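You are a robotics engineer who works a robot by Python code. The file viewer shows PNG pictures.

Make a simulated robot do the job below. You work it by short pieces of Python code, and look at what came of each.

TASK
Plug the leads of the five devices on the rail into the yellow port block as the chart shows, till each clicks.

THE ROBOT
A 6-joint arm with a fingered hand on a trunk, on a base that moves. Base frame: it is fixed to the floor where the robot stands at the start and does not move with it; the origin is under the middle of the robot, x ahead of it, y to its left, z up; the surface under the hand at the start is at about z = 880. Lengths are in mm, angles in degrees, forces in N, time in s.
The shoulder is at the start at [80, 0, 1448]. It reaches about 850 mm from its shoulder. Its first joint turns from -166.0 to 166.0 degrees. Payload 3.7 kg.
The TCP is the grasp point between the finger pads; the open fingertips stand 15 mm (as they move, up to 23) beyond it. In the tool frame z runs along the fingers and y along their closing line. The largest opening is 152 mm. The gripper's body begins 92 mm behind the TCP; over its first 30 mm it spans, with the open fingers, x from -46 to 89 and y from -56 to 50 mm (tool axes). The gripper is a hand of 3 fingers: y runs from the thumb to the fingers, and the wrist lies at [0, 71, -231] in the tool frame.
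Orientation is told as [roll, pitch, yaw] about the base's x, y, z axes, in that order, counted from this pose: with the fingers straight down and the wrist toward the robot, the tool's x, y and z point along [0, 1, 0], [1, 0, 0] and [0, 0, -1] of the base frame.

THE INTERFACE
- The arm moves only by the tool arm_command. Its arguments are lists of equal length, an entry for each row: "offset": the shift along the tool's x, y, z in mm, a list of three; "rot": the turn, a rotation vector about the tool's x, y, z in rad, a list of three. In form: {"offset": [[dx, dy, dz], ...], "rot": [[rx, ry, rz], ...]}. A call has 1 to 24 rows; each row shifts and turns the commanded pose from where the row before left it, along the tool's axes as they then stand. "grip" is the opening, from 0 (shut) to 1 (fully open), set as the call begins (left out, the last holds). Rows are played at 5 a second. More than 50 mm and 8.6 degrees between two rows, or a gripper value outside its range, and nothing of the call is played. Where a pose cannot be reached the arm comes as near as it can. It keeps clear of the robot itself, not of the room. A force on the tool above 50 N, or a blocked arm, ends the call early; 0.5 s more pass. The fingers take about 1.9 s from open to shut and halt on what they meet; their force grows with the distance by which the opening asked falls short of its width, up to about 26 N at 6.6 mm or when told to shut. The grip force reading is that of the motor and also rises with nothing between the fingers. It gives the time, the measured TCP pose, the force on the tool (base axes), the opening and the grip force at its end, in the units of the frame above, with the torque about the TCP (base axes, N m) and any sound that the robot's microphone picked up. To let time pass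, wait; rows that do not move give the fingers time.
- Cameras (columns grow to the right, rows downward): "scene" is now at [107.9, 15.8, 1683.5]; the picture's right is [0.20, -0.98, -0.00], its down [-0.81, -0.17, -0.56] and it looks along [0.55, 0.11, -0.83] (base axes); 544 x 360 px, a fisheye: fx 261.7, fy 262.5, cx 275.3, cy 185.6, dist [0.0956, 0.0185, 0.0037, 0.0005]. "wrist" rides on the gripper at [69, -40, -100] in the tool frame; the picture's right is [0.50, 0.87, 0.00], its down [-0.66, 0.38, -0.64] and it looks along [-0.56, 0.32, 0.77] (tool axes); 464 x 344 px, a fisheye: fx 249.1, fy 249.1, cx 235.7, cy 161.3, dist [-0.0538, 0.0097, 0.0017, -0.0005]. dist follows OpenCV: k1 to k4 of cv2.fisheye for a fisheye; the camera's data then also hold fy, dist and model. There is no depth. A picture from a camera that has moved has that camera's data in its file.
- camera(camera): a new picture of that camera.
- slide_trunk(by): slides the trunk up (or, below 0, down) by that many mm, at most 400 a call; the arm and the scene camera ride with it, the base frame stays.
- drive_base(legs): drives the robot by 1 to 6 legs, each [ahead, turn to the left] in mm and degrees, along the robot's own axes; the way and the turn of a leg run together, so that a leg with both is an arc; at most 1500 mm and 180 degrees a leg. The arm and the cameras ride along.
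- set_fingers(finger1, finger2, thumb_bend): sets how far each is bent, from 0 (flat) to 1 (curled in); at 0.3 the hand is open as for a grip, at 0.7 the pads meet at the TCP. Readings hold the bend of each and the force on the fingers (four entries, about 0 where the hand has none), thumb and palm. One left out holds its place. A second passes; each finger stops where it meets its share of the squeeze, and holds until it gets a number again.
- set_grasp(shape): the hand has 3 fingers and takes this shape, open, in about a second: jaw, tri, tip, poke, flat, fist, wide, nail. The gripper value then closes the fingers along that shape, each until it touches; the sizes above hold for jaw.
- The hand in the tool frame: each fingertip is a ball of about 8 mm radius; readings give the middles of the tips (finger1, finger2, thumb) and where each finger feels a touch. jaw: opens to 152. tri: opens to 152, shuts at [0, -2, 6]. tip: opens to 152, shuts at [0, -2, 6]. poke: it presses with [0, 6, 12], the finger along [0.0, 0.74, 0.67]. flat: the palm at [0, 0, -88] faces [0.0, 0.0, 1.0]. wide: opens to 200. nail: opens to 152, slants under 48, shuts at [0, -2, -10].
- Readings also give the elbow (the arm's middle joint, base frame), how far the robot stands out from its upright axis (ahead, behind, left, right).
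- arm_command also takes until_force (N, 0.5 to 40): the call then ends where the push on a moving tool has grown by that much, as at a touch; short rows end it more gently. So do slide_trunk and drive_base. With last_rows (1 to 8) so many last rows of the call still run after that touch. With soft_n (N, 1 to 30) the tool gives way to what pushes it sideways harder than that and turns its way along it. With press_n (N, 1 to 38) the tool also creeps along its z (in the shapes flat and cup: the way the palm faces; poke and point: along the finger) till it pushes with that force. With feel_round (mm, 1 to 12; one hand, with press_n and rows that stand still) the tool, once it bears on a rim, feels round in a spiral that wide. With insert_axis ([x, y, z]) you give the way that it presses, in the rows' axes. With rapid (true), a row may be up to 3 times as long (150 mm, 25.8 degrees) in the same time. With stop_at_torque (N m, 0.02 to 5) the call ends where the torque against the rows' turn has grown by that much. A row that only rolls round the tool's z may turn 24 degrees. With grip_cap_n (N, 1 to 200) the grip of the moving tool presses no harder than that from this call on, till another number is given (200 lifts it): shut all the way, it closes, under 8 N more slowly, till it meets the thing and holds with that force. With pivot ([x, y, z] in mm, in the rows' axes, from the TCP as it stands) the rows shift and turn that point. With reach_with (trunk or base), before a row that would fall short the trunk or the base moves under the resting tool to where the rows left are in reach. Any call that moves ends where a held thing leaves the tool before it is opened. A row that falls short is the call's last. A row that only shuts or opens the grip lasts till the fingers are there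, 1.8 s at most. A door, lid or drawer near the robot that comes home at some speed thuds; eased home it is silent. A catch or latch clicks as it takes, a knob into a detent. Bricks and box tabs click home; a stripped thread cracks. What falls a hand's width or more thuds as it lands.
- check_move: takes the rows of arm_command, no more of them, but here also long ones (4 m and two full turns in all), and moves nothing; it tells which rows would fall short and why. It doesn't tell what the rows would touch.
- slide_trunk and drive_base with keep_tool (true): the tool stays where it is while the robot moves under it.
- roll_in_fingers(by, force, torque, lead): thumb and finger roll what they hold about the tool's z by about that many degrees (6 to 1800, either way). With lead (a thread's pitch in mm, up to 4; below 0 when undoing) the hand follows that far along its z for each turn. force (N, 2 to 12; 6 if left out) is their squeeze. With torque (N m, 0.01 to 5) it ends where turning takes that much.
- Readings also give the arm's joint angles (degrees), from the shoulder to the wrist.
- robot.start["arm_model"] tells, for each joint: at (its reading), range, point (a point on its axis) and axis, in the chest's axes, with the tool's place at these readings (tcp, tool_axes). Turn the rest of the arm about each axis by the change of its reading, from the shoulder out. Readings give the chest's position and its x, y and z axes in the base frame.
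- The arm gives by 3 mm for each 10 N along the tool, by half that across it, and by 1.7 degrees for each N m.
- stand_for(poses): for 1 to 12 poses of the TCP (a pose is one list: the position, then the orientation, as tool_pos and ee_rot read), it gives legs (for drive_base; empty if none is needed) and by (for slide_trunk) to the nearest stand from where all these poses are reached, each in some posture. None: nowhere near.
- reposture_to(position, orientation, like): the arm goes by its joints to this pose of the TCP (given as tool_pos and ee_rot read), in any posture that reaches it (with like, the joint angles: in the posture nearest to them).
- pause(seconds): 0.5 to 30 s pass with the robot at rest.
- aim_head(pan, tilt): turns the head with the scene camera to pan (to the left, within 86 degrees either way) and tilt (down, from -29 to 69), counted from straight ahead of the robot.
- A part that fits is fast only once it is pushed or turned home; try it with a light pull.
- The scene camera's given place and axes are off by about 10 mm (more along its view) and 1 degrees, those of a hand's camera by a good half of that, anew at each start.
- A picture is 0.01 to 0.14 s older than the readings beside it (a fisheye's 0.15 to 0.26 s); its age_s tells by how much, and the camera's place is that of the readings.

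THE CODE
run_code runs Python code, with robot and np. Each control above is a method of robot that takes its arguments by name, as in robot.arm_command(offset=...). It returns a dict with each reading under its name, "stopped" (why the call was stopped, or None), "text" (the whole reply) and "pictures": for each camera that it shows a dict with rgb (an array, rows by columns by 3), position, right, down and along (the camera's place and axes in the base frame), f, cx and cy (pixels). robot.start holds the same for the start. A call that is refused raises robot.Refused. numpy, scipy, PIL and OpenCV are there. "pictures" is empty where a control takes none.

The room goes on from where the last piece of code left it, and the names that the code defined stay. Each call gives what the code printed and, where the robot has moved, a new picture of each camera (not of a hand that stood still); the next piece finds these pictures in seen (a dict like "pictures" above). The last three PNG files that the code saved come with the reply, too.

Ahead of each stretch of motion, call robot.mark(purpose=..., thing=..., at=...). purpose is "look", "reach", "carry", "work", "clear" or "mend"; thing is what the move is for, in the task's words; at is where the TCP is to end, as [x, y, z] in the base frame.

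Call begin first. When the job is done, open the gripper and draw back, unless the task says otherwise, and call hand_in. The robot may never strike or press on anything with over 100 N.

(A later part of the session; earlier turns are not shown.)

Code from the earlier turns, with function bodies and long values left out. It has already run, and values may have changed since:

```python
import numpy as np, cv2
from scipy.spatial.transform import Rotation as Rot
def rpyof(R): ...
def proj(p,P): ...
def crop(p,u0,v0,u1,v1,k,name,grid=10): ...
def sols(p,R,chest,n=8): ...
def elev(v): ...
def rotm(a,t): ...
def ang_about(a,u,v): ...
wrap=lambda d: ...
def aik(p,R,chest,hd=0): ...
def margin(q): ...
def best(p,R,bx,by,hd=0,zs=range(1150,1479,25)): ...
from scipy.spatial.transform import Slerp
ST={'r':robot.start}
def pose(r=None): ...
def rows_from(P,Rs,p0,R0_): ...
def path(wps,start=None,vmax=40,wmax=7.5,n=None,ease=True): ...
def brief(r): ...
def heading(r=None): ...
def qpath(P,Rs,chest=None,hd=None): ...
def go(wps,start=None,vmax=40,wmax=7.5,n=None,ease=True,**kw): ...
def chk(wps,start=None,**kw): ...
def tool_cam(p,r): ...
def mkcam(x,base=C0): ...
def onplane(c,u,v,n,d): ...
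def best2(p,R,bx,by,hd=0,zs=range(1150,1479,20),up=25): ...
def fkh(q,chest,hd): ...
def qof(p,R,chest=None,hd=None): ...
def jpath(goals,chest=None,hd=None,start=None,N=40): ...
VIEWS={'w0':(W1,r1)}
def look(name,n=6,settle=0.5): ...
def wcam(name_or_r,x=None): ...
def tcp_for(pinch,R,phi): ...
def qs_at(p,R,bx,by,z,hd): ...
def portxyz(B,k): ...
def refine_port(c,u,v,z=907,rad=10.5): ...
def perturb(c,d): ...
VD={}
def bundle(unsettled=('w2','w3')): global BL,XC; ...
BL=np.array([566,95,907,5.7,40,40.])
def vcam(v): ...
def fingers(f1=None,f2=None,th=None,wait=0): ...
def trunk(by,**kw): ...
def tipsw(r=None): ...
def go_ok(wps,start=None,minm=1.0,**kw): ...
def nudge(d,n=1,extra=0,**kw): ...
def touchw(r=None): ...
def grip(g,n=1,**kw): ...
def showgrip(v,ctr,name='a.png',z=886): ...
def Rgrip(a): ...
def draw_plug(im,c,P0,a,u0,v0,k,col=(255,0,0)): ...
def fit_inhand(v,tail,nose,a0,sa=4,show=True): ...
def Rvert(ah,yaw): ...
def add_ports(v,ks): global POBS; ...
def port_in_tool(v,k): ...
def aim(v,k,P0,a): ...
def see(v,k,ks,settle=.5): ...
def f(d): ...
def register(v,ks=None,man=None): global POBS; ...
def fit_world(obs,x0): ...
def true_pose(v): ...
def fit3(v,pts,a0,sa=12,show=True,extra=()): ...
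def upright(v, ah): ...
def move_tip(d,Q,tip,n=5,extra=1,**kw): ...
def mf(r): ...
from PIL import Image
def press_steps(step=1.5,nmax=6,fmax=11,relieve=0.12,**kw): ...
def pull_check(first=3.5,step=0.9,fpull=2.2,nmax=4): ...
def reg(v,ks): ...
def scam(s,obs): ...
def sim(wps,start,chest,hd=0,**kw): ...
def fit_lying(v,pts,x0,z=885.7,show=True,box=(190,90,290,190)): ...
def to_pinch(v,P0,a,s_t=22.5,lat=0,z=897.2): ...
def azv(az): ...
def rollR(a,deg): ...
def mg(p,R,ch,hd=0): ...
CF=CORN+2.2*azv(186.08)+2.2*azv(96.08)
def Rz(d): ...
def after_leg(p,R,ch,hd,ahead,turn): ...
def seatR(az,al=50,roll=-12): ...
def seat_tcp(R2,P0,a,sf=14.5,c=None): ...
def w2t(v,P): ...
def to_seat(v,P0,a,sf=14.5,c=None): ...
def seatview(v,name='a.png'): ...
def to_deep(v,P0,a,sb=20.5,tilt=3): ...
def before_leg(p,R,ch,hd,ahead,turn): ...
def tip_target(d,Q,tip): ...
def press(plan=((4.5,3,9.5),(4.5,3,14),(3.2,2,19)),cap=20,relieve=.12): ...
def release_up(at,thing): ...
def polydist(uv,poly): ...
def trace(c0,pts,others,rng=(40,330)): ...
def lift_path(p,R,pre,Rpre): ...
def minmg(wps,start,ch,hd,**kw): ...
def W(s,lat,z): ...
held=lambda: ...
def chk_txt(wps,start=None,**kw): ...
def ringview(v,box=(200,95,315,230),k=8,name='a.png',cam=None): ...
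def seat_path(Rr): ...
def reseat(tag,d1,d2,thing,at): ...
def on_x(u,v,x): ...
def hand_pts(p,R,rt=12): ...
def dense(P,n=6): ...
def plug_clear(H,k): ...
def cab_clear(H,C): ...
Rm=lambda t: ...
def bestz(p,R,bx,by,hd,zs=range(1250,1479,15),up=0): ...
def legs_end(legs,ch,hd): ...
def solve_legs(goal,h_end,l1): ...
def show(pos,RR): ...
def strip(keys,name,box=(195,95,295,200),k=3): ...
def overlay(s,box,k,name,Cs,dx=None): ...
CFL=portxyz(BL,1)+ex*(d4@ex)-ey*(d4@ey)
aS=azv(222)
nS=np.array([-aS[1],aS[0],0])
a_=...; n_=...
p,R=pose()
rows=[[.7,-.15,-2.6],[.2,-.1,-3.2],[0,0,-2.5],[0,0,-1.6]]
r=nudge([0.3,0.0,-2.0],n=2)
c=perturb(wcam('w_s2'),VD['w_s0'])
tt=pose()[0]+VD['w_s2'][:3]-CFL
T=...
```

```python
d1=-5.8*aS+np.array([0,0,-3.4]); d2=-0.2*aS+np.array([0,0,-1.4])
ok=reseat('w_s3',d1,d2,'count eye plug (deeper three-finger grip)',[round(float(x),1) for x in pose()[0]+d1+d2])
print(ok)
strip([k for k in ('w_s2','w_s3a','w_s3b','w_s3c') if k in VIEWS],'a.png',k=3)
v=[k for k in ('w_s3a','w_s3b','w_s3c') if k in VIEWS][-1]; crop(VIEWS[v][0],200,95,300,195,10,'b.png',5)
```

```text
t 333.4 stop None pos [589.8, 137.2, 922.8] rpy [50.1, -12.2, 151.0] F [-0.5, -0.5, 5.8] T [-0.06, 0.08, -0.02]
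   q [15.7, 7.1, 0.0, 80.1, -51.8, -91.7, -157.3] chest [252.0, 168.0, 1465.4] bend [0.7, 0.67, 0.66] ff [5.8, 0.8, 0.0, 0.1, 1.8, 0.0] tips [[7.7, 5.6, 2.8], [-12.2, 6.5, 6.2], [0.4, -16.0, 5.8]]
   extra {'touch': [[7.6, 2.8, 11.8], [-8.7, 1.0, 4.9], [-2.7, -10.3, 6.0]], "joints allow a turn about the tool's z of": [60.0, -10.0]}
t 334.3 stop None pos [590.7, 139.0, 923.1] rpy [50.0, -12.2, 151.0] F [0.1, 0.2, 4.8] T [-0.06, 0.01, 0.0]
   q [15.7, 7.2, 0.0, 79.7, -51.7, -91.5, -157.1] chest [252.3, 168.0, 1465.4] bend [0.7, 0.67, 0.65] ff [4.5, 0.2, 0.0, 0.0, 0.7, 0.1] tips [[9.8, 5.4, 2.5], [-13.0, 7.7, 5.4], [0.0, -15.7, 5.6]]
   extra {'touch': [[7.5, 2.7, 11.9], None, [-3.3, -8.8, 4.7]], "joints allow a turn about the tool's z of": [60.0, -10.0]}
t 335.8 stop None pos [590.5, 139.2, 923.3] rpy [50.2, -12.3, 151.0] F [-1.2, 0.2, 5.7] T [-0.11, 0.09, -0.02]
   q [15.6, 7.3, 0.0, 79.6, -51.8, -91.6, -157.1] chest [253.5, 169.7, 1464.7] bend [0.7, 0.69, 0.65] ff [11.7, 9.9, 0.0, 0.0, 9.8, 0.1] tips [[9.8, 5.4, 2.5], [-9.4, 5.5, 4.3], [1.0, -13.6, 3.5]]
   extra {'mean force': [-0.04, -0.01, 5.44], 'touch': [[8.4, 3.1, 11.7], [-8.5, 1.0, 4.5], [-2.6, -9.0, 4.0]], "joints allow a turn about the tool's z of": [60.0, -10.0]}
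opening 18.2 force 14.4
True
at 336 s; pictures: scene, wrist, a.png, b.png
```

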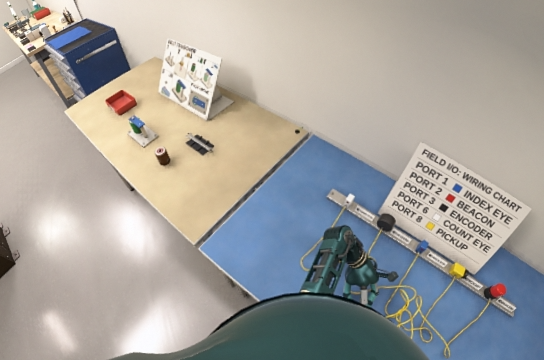

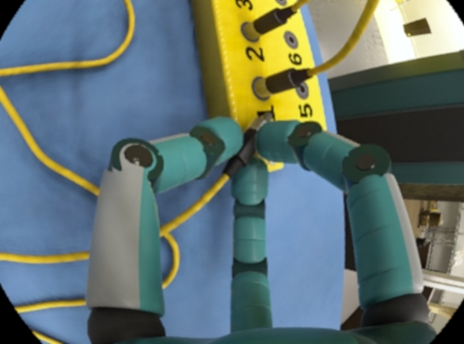

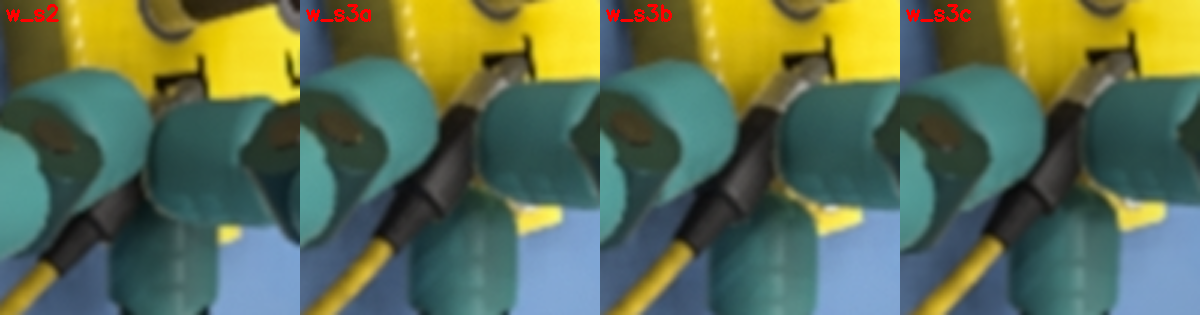

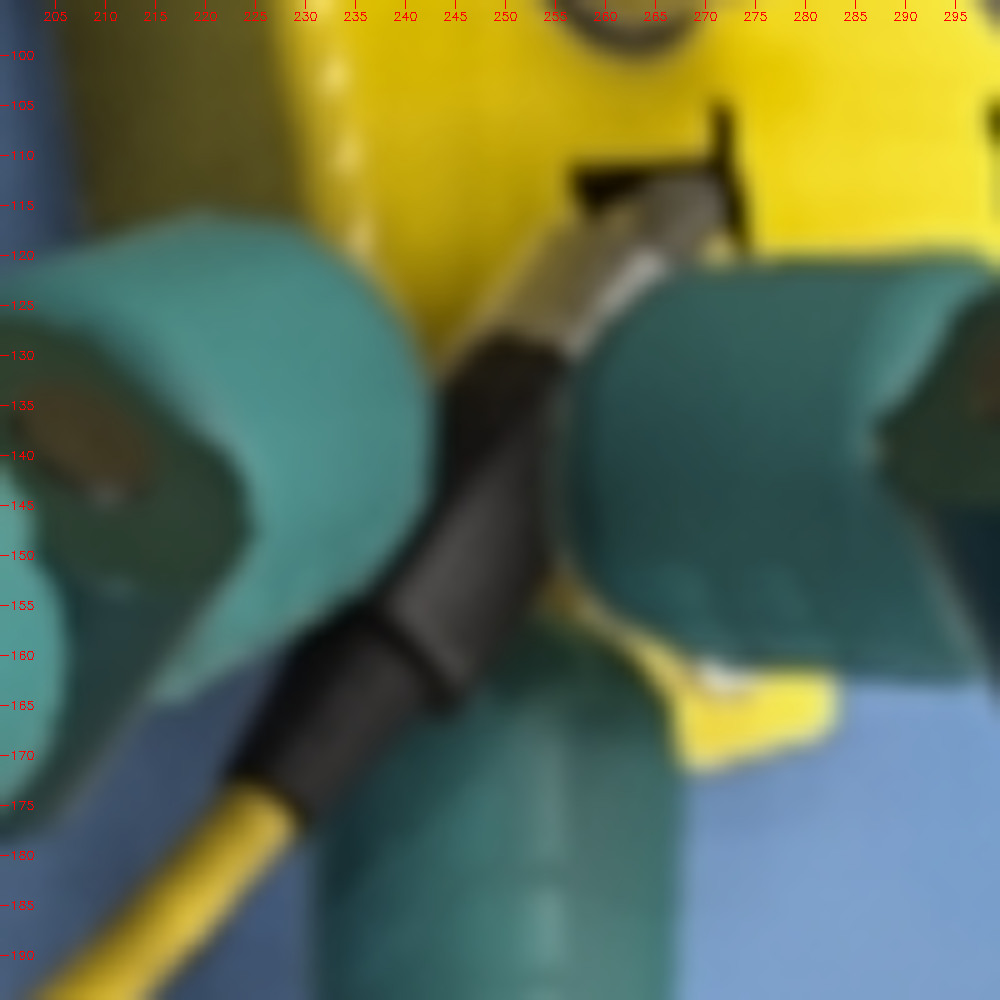

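```python
v='w_s3c'
a0=pose()[1].T@aS
Pw3,aw3=fit3(v,[(37.5,(226.2,174.6)),(27.5,(237.3,159.5)),(-6.3,(268.0,115.5))],a0)
print('world axis',pose()[1]@aw3)
def ring(v,P0,a):
    r=VIEWS[v][1]; out=[]
    e1=np.array([np.cos(np.radians(30)),np.sin(np.radians(30)),0]); e1=e1-a*(e1@a); e1/=np.linalg.norm(e1); e2=np.cross(a,e1)
    for f,t in zip(r['fingertips'],r['touch']):
        f=np.array(f); dd=f-P0; s=-dd@a; o=[round(s,1),round(np.degrees(np.arctan2(dd@e2,dd@e1))),round(np.hypot(dd@e1,dd@e2),1)]
        if t is not None: n=f-np.array(t); o+=['n',round(np.degrees(np.arctan2(n@e2,n@e1)))]
        out.append(o)
    print(v,out)
ring(v,Pw3,aw3)
for k,cc,VDk,aa,nn in (('w_s3c',CFL,VD['w_s2'],aS,nS),('y20',CF,VD['y16'],a_,n_),('r8c',CF,VD['r6'],a_,n_)):
    T=tipsw(VIEWS[k][1])+VDk[:3]-cc
    print(k,[(round(t@aa,1),round(t@nn,1),round(t[2],1)) for t in T],VIEWS[k][1]['bend'],VIEWS[k][1]['touch'])
strip(['y20','r8c','w_s3c','y21'],'b.png',k=3)
```

```text
nut front [ 9.73  3.2  21.11] axis [0.57 0.28 0.77] alpha 50.4 dev [-0.07 -2.33] sd [0.44 0.37 0.51 1.23 1.05] 
res [ 0.33  0.04 -0.36  0.14  0.3  -0.03 -0.26  1.56  0.51  1.38 -0.98 -0.4  -0.01 -0.19] 
tips at [np.float64(13.7), np.float64(23.2), np.float64(23.3)] dist [np.float64(12.8), np.float64(10.7), np.float64(11.2)] tip [14.87  5.73 28.04]
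world axis [-0.72 -0.7   0.01]
w_s3c [[np.float64(13.7), 4, np.float64(12.8), 'n', 6], [np.float64(23.2), 95, np.float64(10.7), 'n', 72], [np.float64(23.3), -98, np.float64(11.2), 'n', -83]]
w_s3c [(np.float64(2.1), np.float64(-3.7), np.float64(20.0)), (np.float64(-7.0), np.float64(-10.5), np.float64(4.5)), (np.float64(-8.0), np.float64(10.8), np.float64(8.8))] [0.7, 0.69, 0.65] [[8.4, 3.1, 11.7], [-8.5, 1.0, 4.5], [-2.6, -9.0, 4.0]]
y20 [(np.float64(7.3), np.float64(4.4), np.float64(19.8)), (np.float64(-6.7), np.float64(-8.7), np.float64(4.7)), (np.float64(-5.5), np.float64(10.8), np.float64(2.2))] [0.67, 0.68, 0.67] [[9.1, 7.1, 11.7], [-5.7, 3.6, 3.3], [-1.6, -6.0, 2.9]]
r8c [(np.float64(6.7), np.float64(4.0), np.float64(19.5)), (np.float64(-8.0), np.float64(-10.3), np.float64(5.7)), (np.float64(-7.0), np.float64(9.5), np.float64(2.2))] [0.67, 0.68, 0.68] [[9.8, 6.7, 13.5], [-6.8, 4.8, 6.3], [-0.6, -3.5, 4.7]]
at 336 s; pictures: a.png, b.png
```

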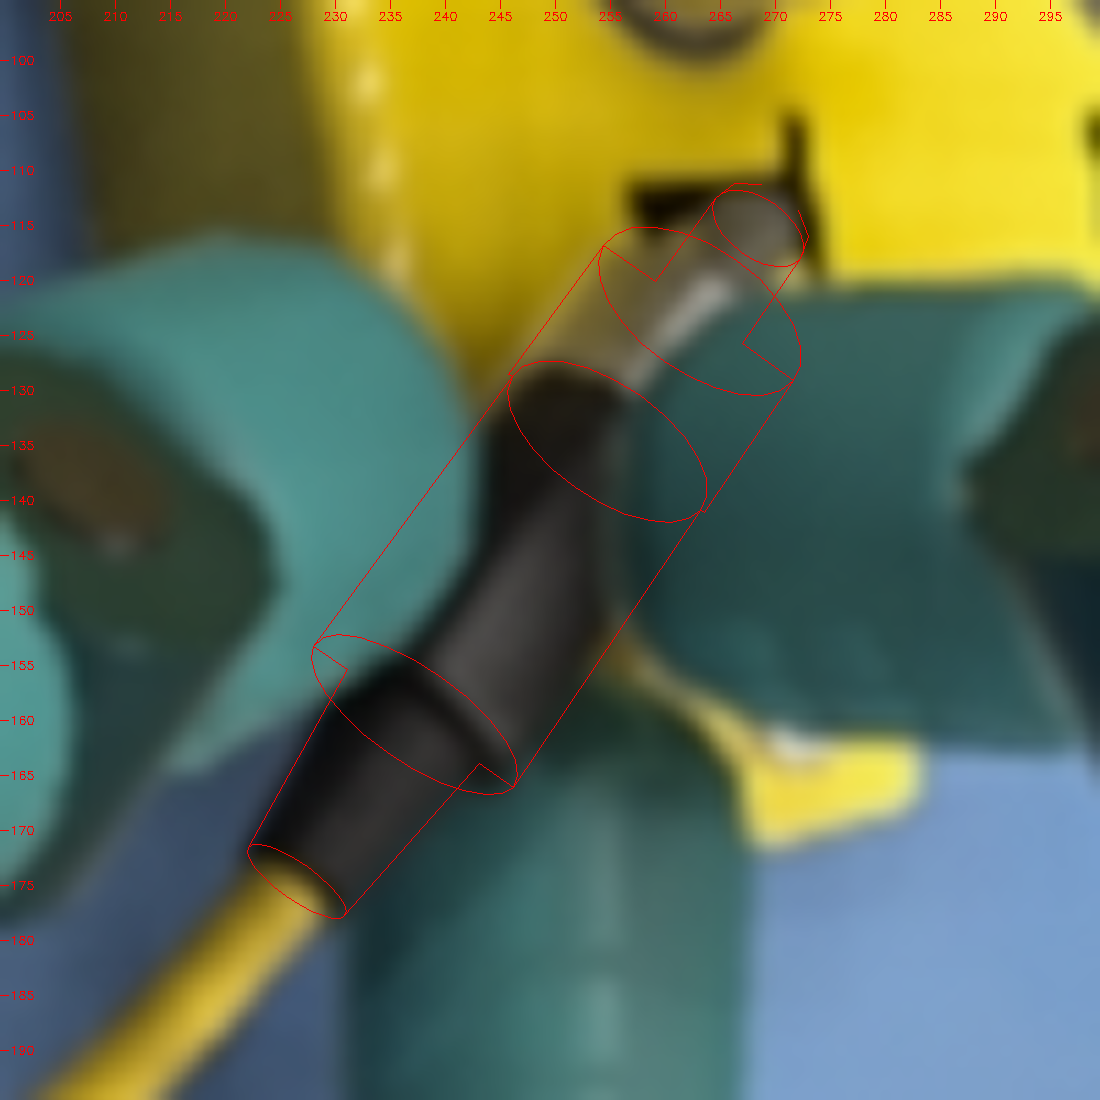

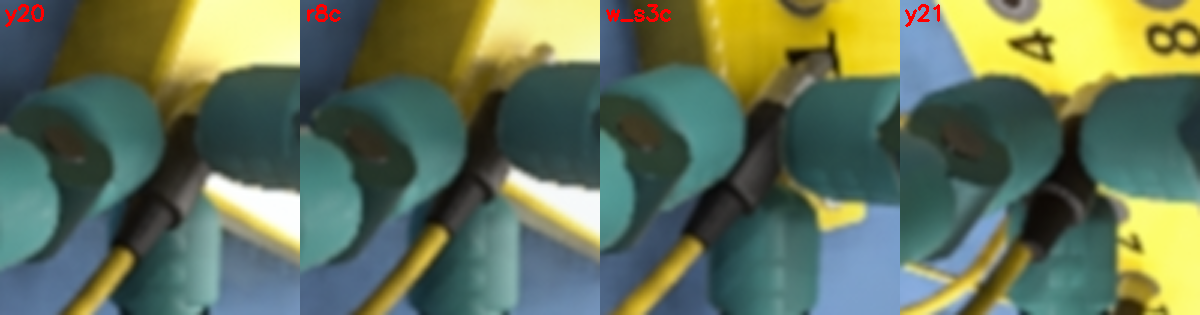

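```python
p,R=pose()
robot.mark(purpose='reach',thing='count eye plug (deeper three-finger grip)',at=[590.3,139.0,921.0])
rows=[np.array([0,0,-2.0])+0.3*aS,np.array([0,0,-1.0])]
r=robot.arm_command(offset=[(R.T@x).tolist() for x in rows],rot=[[0,0,0]]*2,grip=18.5/152); ST['r']=r; brief(r); print(r['opening'])
look('w_s4b',n=2,settle=0)
T=tipsw()+VD['w_s2'][:3]-CFL; print([(round(t@aS,1),round(t@nS,1),round(t[2],1)) for t in T])
if r['finger forces'][0]>6.5 and r['wrist_force'][2]>7:
    grip(0,n=6,grip_cap_n=15); look('w_s4c',settle=0)
    T=tipsw()+VD['w_s2'][:3]-CFL; print([(round(t@aS,1),round(t@nS,1),round(t[2],1)) for t in T])
strip([k for k in ('w_s3c','w_s4b','w_s4c','y20') if k in VIEWS],'a.png',k=3)
v=[k for k in ('w_s4b','w_s4c') if k in VIEWS][-1]; crop(VIEWS[v][0],200,95,300,195,10,'b.png',5)
```

```text
t 336.7 stop None pos [588.9, 141.7, 920.9] rpy [50.1, -12.2, 151.1] F [1.4, 0.5, 5.6] T [-0.08, 0.09, -0.03]
   q [15.5, 7.3, 0.0, 79.1, -51.8, -91.4, -156.6] chest [254.0, 169.9, 1464.7] bend [0.67, 0.68, 0.65] ff [6.4, 0.6, 0.0, 0.1, 1.3, 0.0] tips [[12.4, 7.3, 5.2], [-11.3, 6.9, 4.6], [0.2, -15.3, 5.5]]
   extra {'touch': [[12.5, 4.9, 14.7], [-5.4, 0.7, 3.2], [-1.9, -9.2, 4.1]], "joints allow a turn about the tool's z of": [60.0, -10.0]}
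18.3
[(np.float64(5.8), np.float64(-7.1), np.float64(18.3)), (np.float64(-7.9), np.float64(-15.4), np.float64(0.8)), (np.float64(-8.0), np.float64(9.4), np.float64(4.2))]
at 337 s; pictures: scene, wrist, a.png, b.png
```

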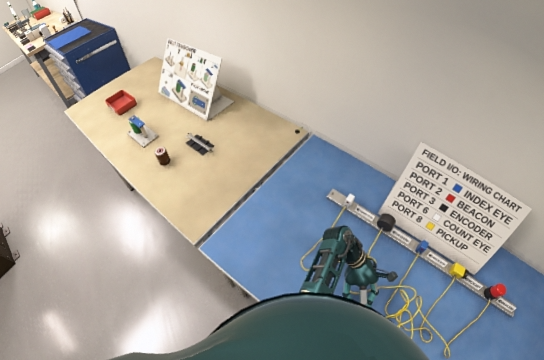

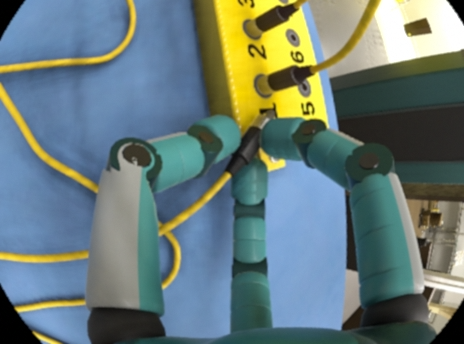

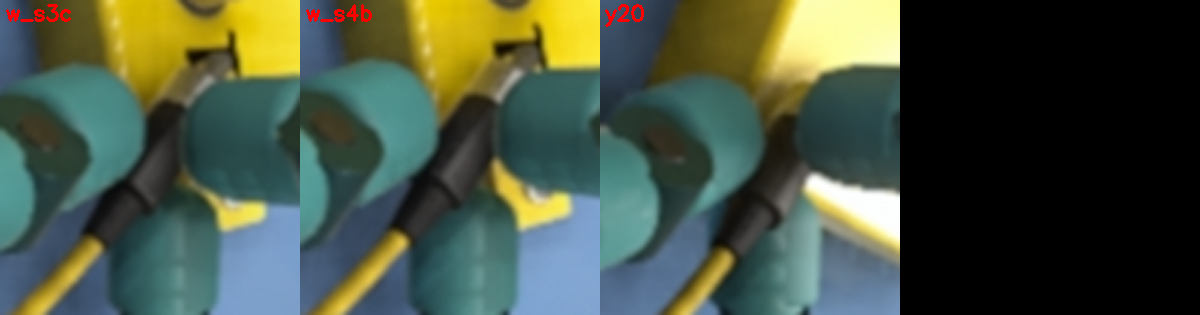

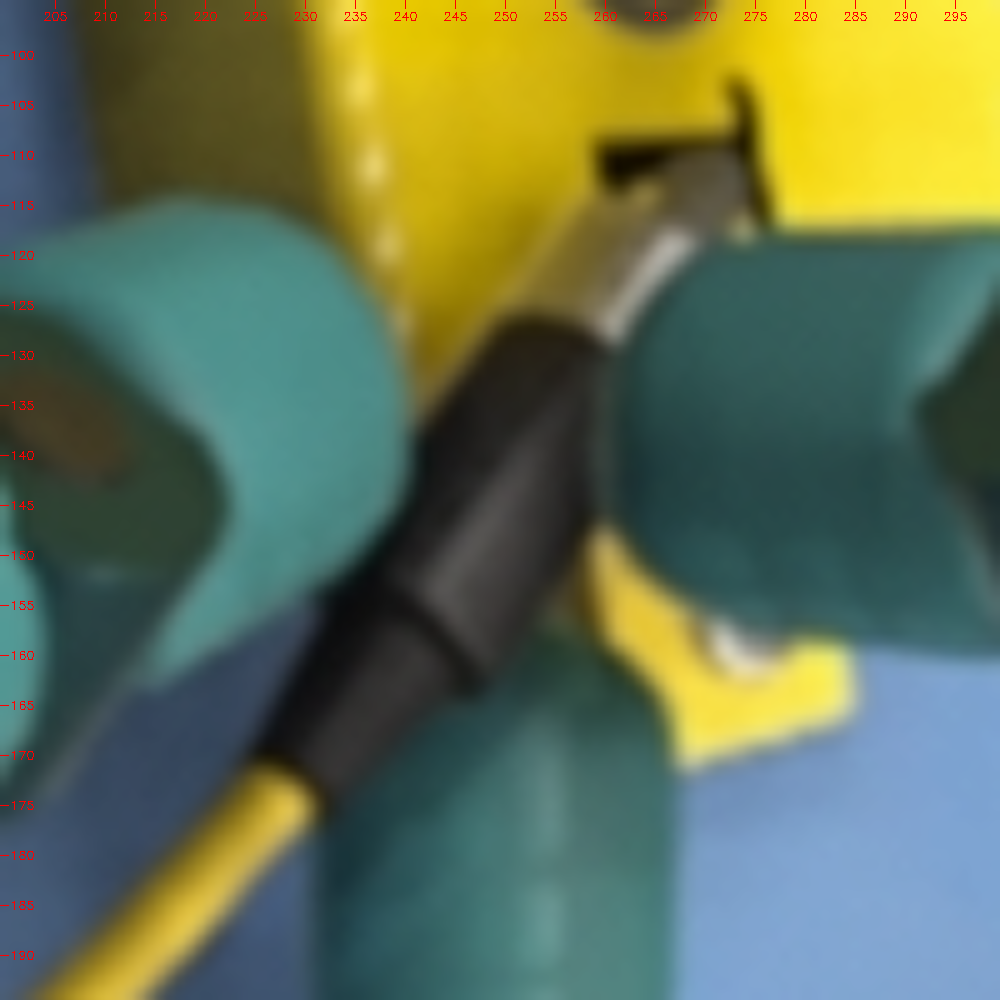

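```python
grip(0,n=6,grip_cap_n=15); look('w_s4c',settle=0)
T=tipsw()+VD['w_s2'][:3]-CFL; print([(round(t@aS,1),round(t@nS,1),round(t[2],1)) for t in T])
strip(['w_s3c','w_s4b','w_s4c','y20'],'a.png',k=3)
crop(VIEWS['w_s4c'][0],200,95,300,195,10,'b.png',5)
```

```text
t 339.3 stop None pos [589.6, 139.6, 920.3] rpy [50.1, -12.2, 151.0] F [-1.3, 0.3, 4.7] T [-0.12, 0.11, -0.02]
   q [15.5, 7.4, 0.0, 78.9, -51.8, -91.3, -156.5] chest [253.6, 169.8, 1464.7] bend [0.69, 0.7, 0.66] ff [12.9, 9.9, 0.0, 0.1, 11.4, 0.0] tips [[10.6, 5.9, 4.5], [-9.1, 5.4, 2.4], [-0.4, -13.5, 4.4]]
   extra {'mean force': [-0.5, -0.15, 6.48], 'touch': [[10.0, 3.1, 8.8], [-6.0, 0.9, 3.7], [-0.8, -8.7, 3.7]], "joints allow a turn about the tool's z of": [60.0, -10.0]}
opening 17.3 force 14.7
[(np.float64(4.7), np.float64(-4.5), np.float64(16.5)), (np.float64(-8.0), np.float64(-11.5), np.float64(2.9)), (np.float64(-7.6), np.float64(9.4), np.float64(4.2))]
at 339 s; pictures: scene, wrist, a.png, b.png
```

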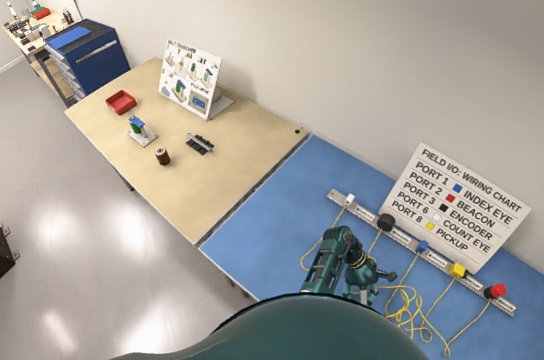

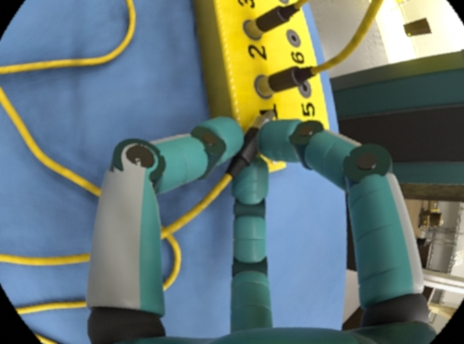

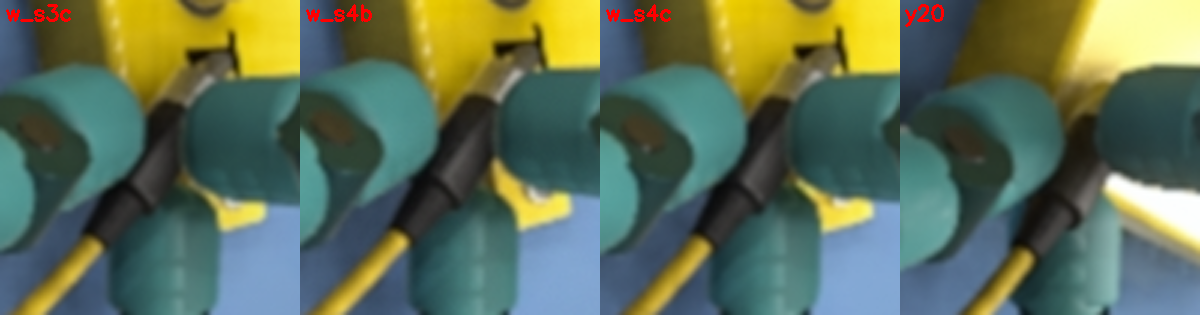

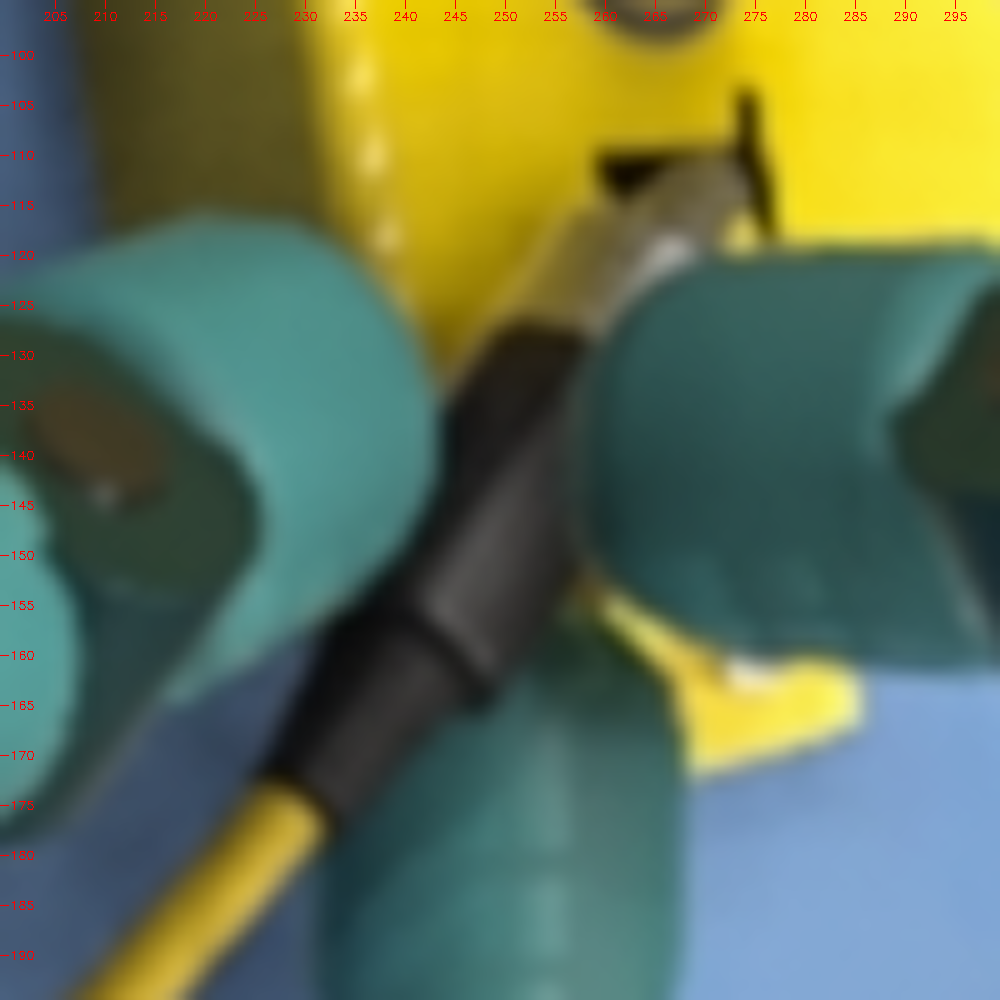

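```python
v='w_s4c'
Pw3,aw3=fit3(v,[(37.5,(228.8,174.7)),(27.5,(240.0,158.8)),(-6.3,(270.0,114.3))],aw3)
ring(v,Pw3,aw3)
c=wcam(v); print({k:np.round(proj(c,portxyz(BL,k)),1) for k in (1,2,5,6)})
ringview(v,box=(225,10,325,125),k=8,name='b.png',cam=c)
import io,contextlib
for vv,pts in (('y20',None),('r8c',None)):
    pass
ims=[crop(VIEWS[k][0],210,100,290,190,7,None,5) for k in ('y20','r8c')]
Image.fromarray(np.hstack(ims)).save('c.png')
```

```text
nut front [11.42  3.35 20.14] axis [0.57 0.27 0.78] alpha 50.8 dev [-0.42 -0.57] sd [0.44 0.38 0.52 1.21 1.04] 
res [ 0.37 -0.34 -0.65  0.43  0.22 -0.17  0.88  0.63  0.85 -0.31  0.17  0.14 -0.04 -0.05] 
tips at [np.float64(11.9), np.float64(24.9), np.float64(23.5)] dist [np.float64(10.5), np.float64(10.9), np.float64(10.9)] tip [16.56  5.79 27.11]
w_s4c [[np.float64(11.9), 9, np.float64(10.5), 'n', 23], [np.float64(24.9), 97, np.float64(10.9), 'n', 82], [np.float64(23.5), -117, np.float64(10.9), 'n', -117]]
{1: array([262.5,  85.7]), 2: array([250.8,  28.7]), 5: array([303.4,  86.5]), 6: array([292.1,  37. ])}
at 339 s; pictures: a.png, b.png, c.png
```

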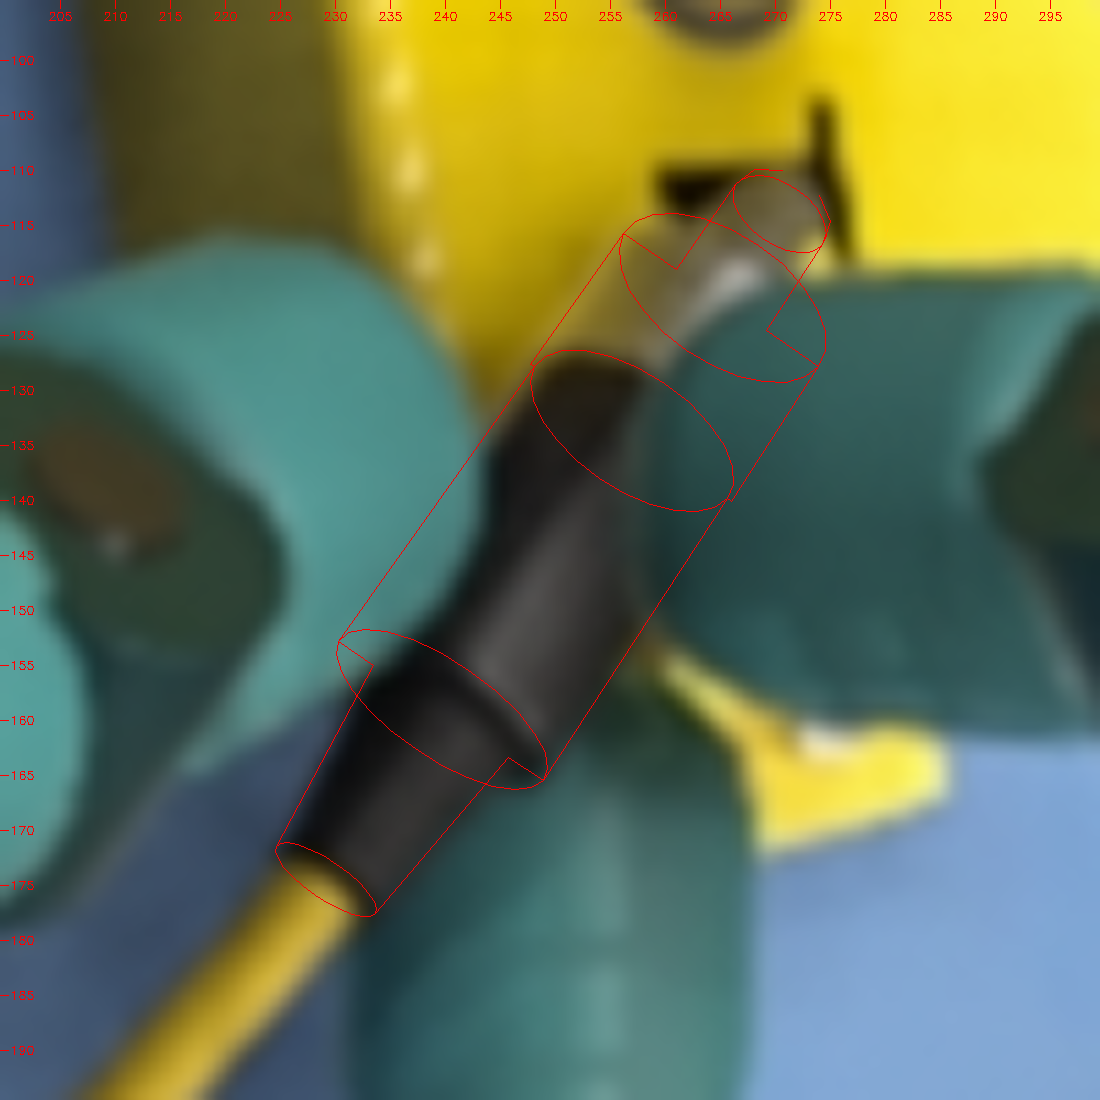

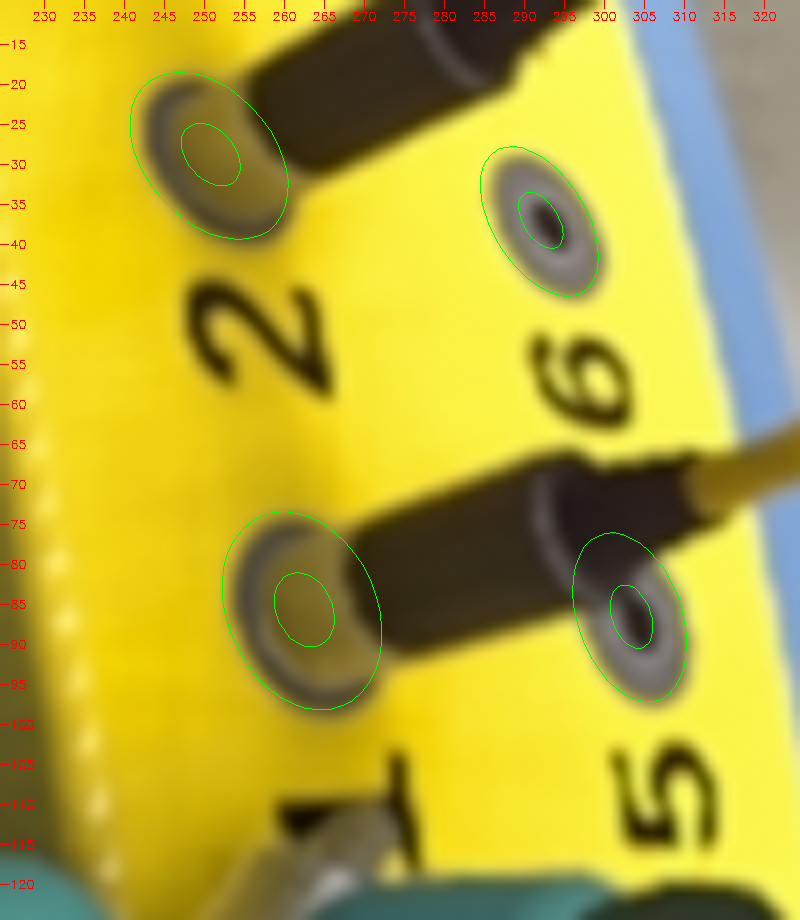

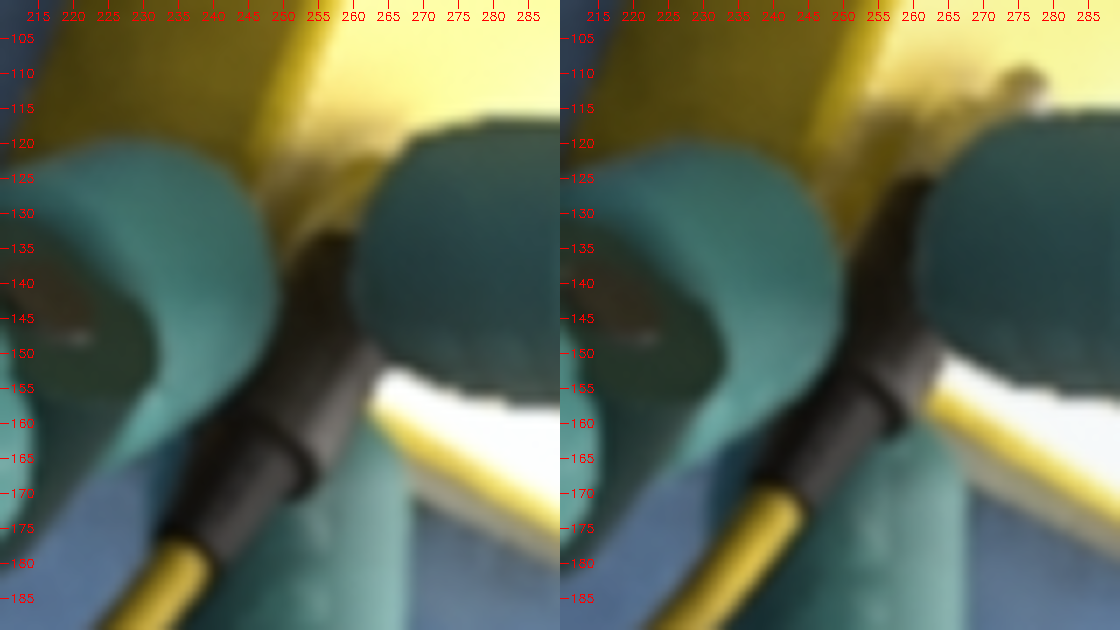

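```python
robot.mark(purpose='carry',thing='count eye plug to port 6',at=[529.0,52.0,938.0])
p,R=pose()
rows=[[0,0,1.0],[0,0,1.2],[0,0,1.5],[0,0,2.0],[0,0,2.5],[0,0,2.0]]
r=robot.arm_command(offset=[(R.T@np.array(x,float)).tolist() for x in rows],rot=[[0,0,0]]*len(rows)); ST['r']=r; brief(r); print(r['opening'],r['finger_force'])
w=look('w_l1',n=5,settle=0); crop(w,215,95,295,185,11,'a.png',5)
```

```text
t 341.0 stop None pos [588.7, 139.3, 928.1] rpy [49.8, -12.3, 151.0] F [0.2, 1.3, -0.2] T [0.01, 0.0, 0.01]
   q [15.6, 6.7, 0.0, 81.7, -51.5, -92.4, -158.0] chest [254.1, 169.0, 1466.1] bend [0.7, 0.7, 0.65] ff [5.3, 6.8, 0.0, 0.1, 8.4, 0.1] tips [[10.7, 6.1, 3.6], [-10.3, 6.3, 4.1], [0.0, -15.2, 4.4]]
   extra {'touch': [[5.8, 2.1, 6.9], [-5.7, 1.2, 2.7], [-1.5, -8.5, 3.9]], "joints allow a turn about the tool's z of": [60.0, -10.0]}
17.7 10.8
at 341 s; pictures: scene, wrist, a.png
```

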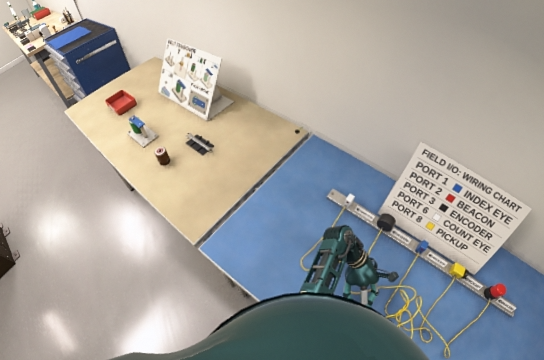

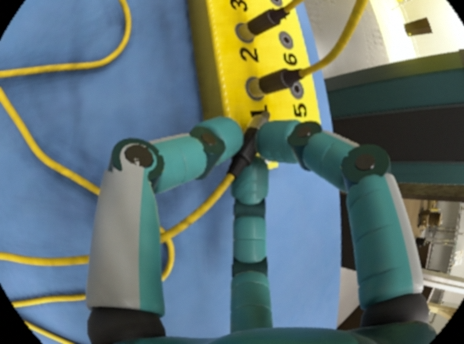

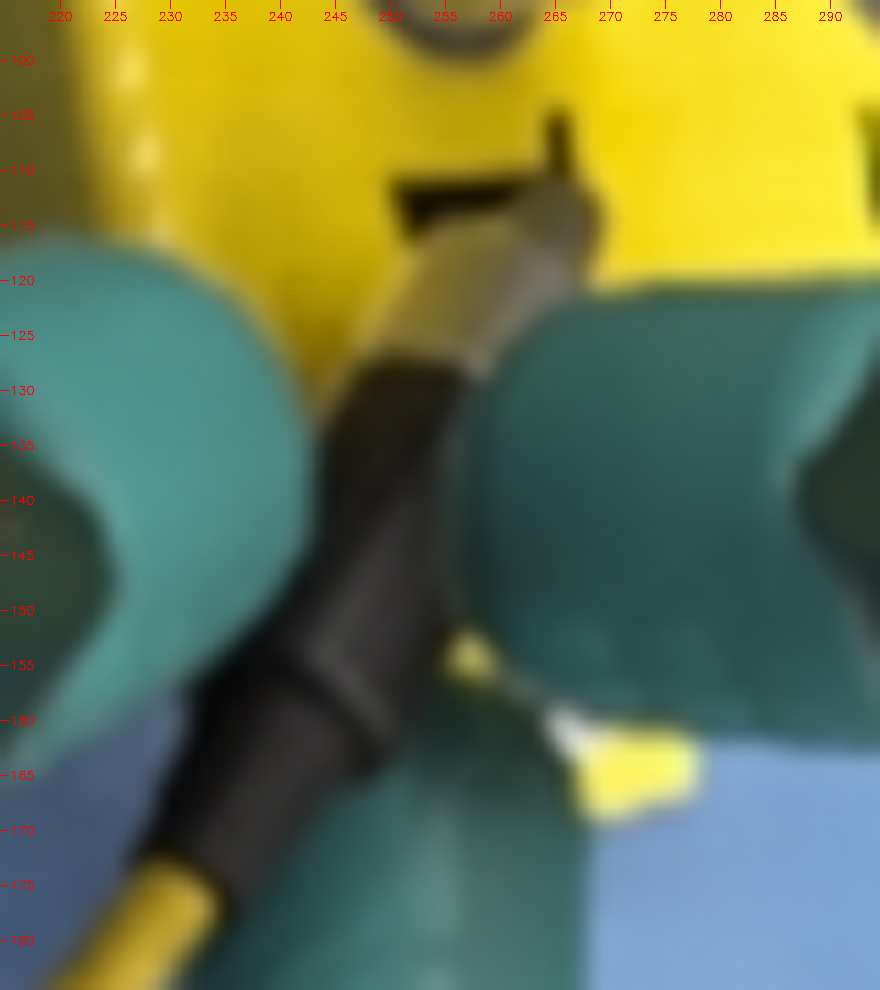

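```python
v='w_l1'
Pw3,aw3=fit3(v,[(37.5,(230.8,175.2)),(27.5,(240.6,159.0)),(-6.3,(264.6,114.6))],aw3,sa=20)
ring(v,Pw3,aw3); tipw=Pw3+9*aw3
print('nose z',(pose()[0]+pose()[1]@(Pw3+6.3*aw3)))
P6=portxyz(BL,6); print(P6)
p,R=pose(); ch=np.array(ST['r']['chest position']); hd=heading(); print(ch,hd)
for lean in (140,155,170,185,200,215):
    # lean: azimuth to which the hand leans
    Ry=Rvert(aw3,lean+180); ts=P6-Ry@Pw3
    H=hand_pts(ts,Ry)
    print(lean,np.round(rpyof(Ry)),'back',np.round(-Ry[:,2],2),'plugs',[round(plug_clear(H,k)) for k in (1,2,3,8)],'cam',np.round(ts+Ry@np.array([69,-40,-100])),'wrist',np.round(ts+Ry@np.array([0,71,-231])))
    for lg in ([-170,0],[-200,0],[-230,0],[-260,0],[-200,-20]):
        _,_,c2,h2=after_leg(p,R,ch,hd,*lg); q=qof(ts,Ry,c2,h2)
        print('    ',lg,np.round(c2),round(h2),[round(mg(ts+[0,0,dz],Ry,c2,h2)) for dz in (0,40,80)], None if q is None else np.round(q))
```

```text
nut front [ 9.22  2.03 21.87] axis [0.48 0.22 0.85] alpha 58.0 dev [-7.19 -0.17] sd [0.45 0.38 0.56 1.09 0.99] 
res [ 0.66 -0.33 -0.89  0.4   0.24 -0.08  0.24  0.34  0.49  0.04  0.02 -0.06 -0.36 -0.01] 
tips at [np.float64(13.9), np.float64(23.6), np.float64(23.0)] dist [np.float64(12.6), np.float64(12.6), np.float64(12.5)] tip [13.58  3.99 29.5 ]
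w_l1 [[np.float64(13.9), 7, np.float64(12.6), 'n', 6], [np.float64(23.6), 103, np.float64(12.6), 'n', 104], [np.float64(23.0), -115, np.float64(12.5), 'n', -109]]
nose z [570.35 116.65 920.83]
[532.48  54.26 910.16]
[ 254.1  169.  1466.1] 32.8064879299836
140 [-30.  13.  71.] back [-0.41  0.34  0.85] plugs [15, 14, 38, 56] cam [418.  68. 994.] wrist [ 460.  202. 1114.]
     [-170, 0] [ 111.   77. 1466.] 33 [14, 10, 6] [  17.   -1.   96.  -60. -101.  -56.]
     [-200, 0] [  86.   61. 1466.] 33 [14, 9, 5] [  15.    4.   91.  -60. -101.  -54.]
     [-230, 0] [  61.   44. 1466.] 33 [13, 9, 5] [  14.    9.   84.  -59. -102.  -52.]
     [-260, 0] [  36.   28. 1466.] 33 [13, 9, 5] [  13.   14.   77.  -59. -102.  -50.]
     [-200, -20] [  71.   92. 1466.] 13 [15, 10, 6] [  -4.    4.   90.  -60. -100.  -55.]
155 [-30.  13.  86.] back [-0.48  0.22  0.85] plugs [18, 16, 37, 49] cam [419.  38. 994.] wrist [ 424.  179. 1114.]
     [-170, 0] [ 111.   77. 1466.] 33 [30, 25, 20] [ 20.  -8. 103. -59. -85. -65.]
     [-200, 0] [  86.   61. 1466.] 33 [28, 23, 19] [ 18.  -3.  99. -59. -87. -64.]
     [-230, 0] [  61.   44. 1466.] 33 [27, 22, 18] [ 16.   2.  93. -59. -88. -63.]
     [-260, 0] [  36.   28. 1466.] 33 [26, 22, 18] [ 14.   7.  87. -59. -89. -61.]
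     [-200, -20] [  71.   92. 1466.] 13 [29, 25, 20] [ -1.  -3.  98. -59. -86. -65.]
170 [-30.  13. 101.] back [-0.52  0.09  0.85] plugs [24, 19, 35, 40] cam [427.   9. 994.] wrist [ 395.  146. 1114.]
     [-170, 0] [ 111.   77. 1466.] 33 [39, 30, 22] [ 26. -13. 108. -54. -67. -77.]
     [-200, 0] [  86.   61. 1466.] 33 [43, 34, 27] [ 23.  -9. 104. -55. -70. -75.]
     [-230, 0] [  61.   44. 1466.] 33 [43, 38, 31] [ 21.  -4. 100. -55. -72. -74.]
     [-260, 0] [  36.   28. 1466.] 33 [40, 37, 32] [ 19.   1.  95. -56. -73. -72.]
     [-200, -20] [  71.   92. 1466.] 13 [43, 35, 27] [  4.  -8. 104. -54. -69. -76.]
185 [-30.  13. 116.] back [-0.53 -0.05  0.85] plugs [30, 22, 33, 34] cam [442. -17. 994.] wrist [ 376.  108. 1114.]
     [-170, 0] [ 111.   77. 1466.] 33 [36, 27, 20] [ 37. -17. 111. -41. -48. -97.]
     [-200, 0] [  86.   61. 1466.] 33 [39, 31, 23] [ 32. -13. 108. -44. -51. -93.]
     [-230, 0] [  61.   44. 1466.] 33 [43, 35, 27] [ 28.  -8. 104. -46. -54. -90.]
     [-260, 0] [  36.   28. 1466.] 33 [43, 39, 32] [ 25.  -4.  99. -47. -56. -88.]
     [-200, -20] [  71.   92. 1466.] 13 [40, 31, 24] [ 13. -12. 107. -43. -51. -94.]
200 [-30.  13. 131.] back [-0.5  -0.18  0.85] plugs [32, 21, 29, 31] cam [464. -38. 994.] wrist [ 368.   65. 1114.]
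     [-170, 0] [ 111.   77. 1466.] 33 [36, 27, 19] [  49.  -17.  111.  -10.  -35. -134.]
     [-200, 0] [  86.   61. 1466.] 33 [39, 30, 22] [  43.  -13.  108.  -18.  -38. -125.]
     [-230, 0] [  61.   44. 1466.] 33 [42, 33, 26] [  38.  -10.  105.  -24.  -40. -118.]
     [-260, 0] [  36.   28. 1466.] 33 [44, 37, 30] [  34.   -6.  101.  -28.  -42. -112.]
     [-200, -20] [  71.   92. 1466.] 13 [39, 31, 23] [  24.  -13.  108.  -16.  -37. -127.]
215 [-30.  13. 146.] back [-0.43 -0.3   0.85] plugs [35, 19, 21, 34] cam [490. -52. 994.] wrist [ 371.   22. 1114.]
     [-170, 0] [ 111.   77. 1466.] 33 [-4, 1, 5] [  60.  -14.  109.   26.  -40. -176.]
     [-200, 0] [  86.   61. 1466.] 33 [5, 9, 12] [  53.  -11.  106.   18.  -38. -167.]
     [-230, 0] [  61.   44. 1466.] 33 [14, 16, 18] [  48.   -8.  103.   10.  -37. -158.]
     [-260, 0] [  36.   28. 1466.] 33 [22, 23, 23] [  43.   -4.  100.    4.  -36. -150.]
     [-200, -20] [  71.   92. 1466.] 13 [4, 8, 11] [  34.  -10.  105.   19.  -38. -168.]
at 341 s; pictures: a.png
```

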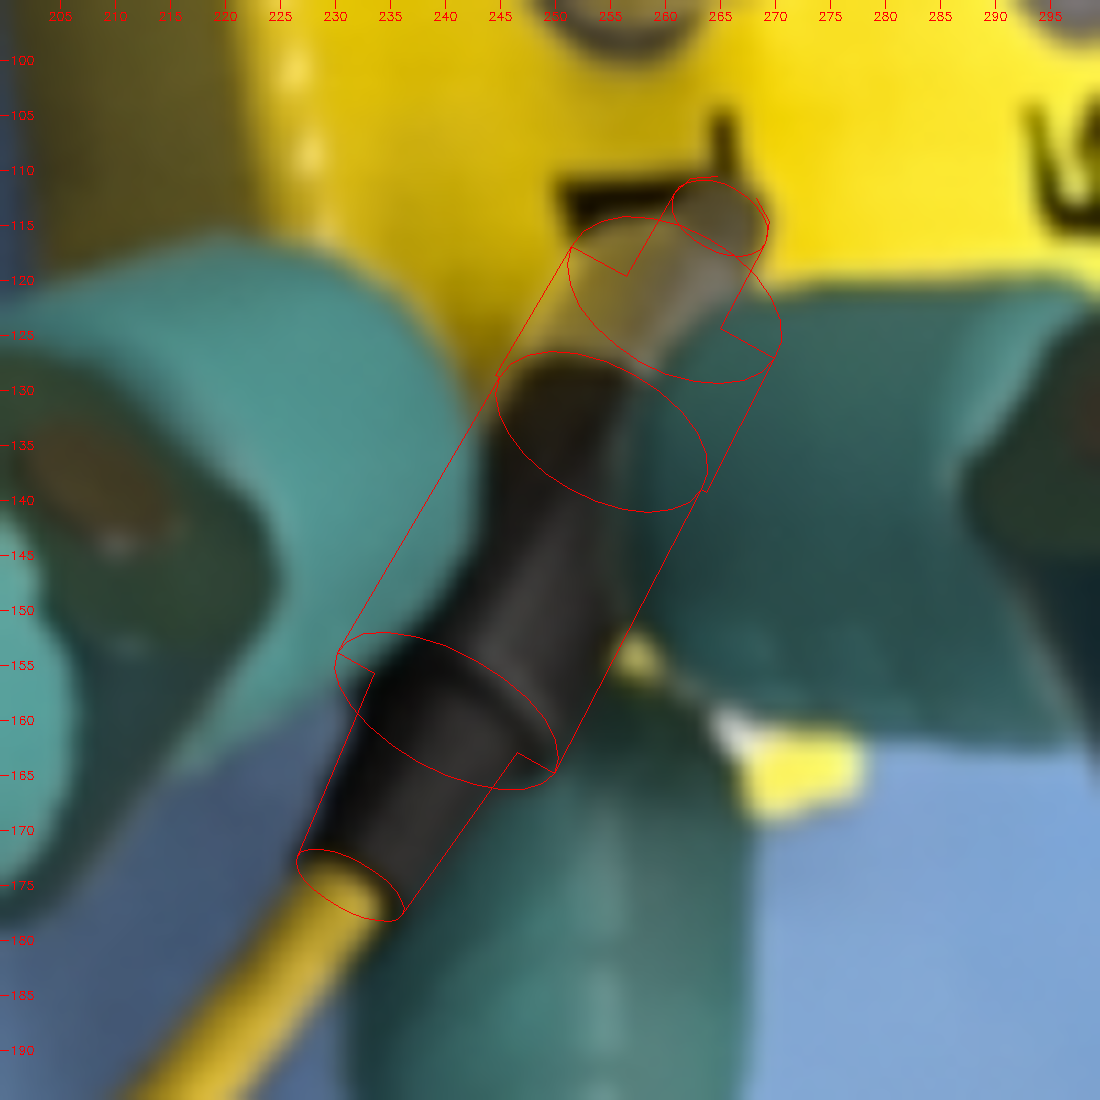

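```python
Rf=Rvert(aw3,188+180); ts=P6-Rf@Pw3; print(ts,rpyof(Rf))
sl=Slerp([0,1],Rot.from_matrix([R,Rf]))
stands=[after_leg(p,R,ch,hd,a,0)[2] for a in (0,-60,-120,-180)]
for pos in ([560,160,975],[575,165,975],[590,170,975],[575,165,1000]):
    print(pos,[(t,[round(mg(np.array(pos,float),sl(t).as_matrix(),c,hd)) for c in (stands[0],stands[-1])]) for t in (.2,.35,.5,.65,.8,1)])
for t in (.35,.5,.65):
    RR=sl(t).as_matrix(); pos=np.array([575,165,975.]); print(t,np.round(rpyof(RR)),[np.round(qof(pos,RR,c,hd)) for c in (stands[0],stands[-1])],'cam',np.round(pos+RR@np.array([69,-40,-100])))
```

```text
[528.48  55.64 933.6 ] [-29.72  12.57 118.86]
[560, 160, 975] [(0.2, [15, 19]), (0.35, [20, 20]), (0.5, [21, 23]), (0.65, [16, 28]), (0.8, [14, 34]), (1, [16, 35])]
[575, 165, 975] [(0.2, [15, 21]), (0.35, [19, 22]), (0.5, [23, 24]), (0.65, [18, 29]), (0.8, [15, 35]), (1, [17, 37])]
[590, 170, 975] [(0.2, [16, 20]), (0.35, [19, 23]), (0.5, [25, 25]), (0.65, [20, 29]), (0.8, [17, 35]), (1, [18, 40])]
[575, 165, 1000] [(0.2, [12, 17]), (0.35, [16, 18]), (0.5, [18, 21]), (0.65, [13, 25]), (0.8, [10, 31]), (1, [12, 33])]
0.35 [ 24.   1. 144.] [array([  17.,   -6.,  117.,  -45.,  -96., -148.]), array([  10.,   24.,   78.,  -46.,  -93., -136.])] cam [ 592.  125. 1095.]
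0.5 [ 12.   6. 140.] [array([  20.,  -12.,  124.,  -42.,  -89., -139.]), array([  11.,   17.,   90.,  -45.,  -91., -129.])] cam [ 566.  111. 1091.]
0.65 [ -0.   9. 134.] [array([  23.,  -19.,  129.,  -39.,  -80., -128.]), array([  12.,   10.,   99.,  -44.,  -86., -119.])] cam [ 541.  100. 1080.]
at 341 s; pictures: none, as the robot has not moved
```

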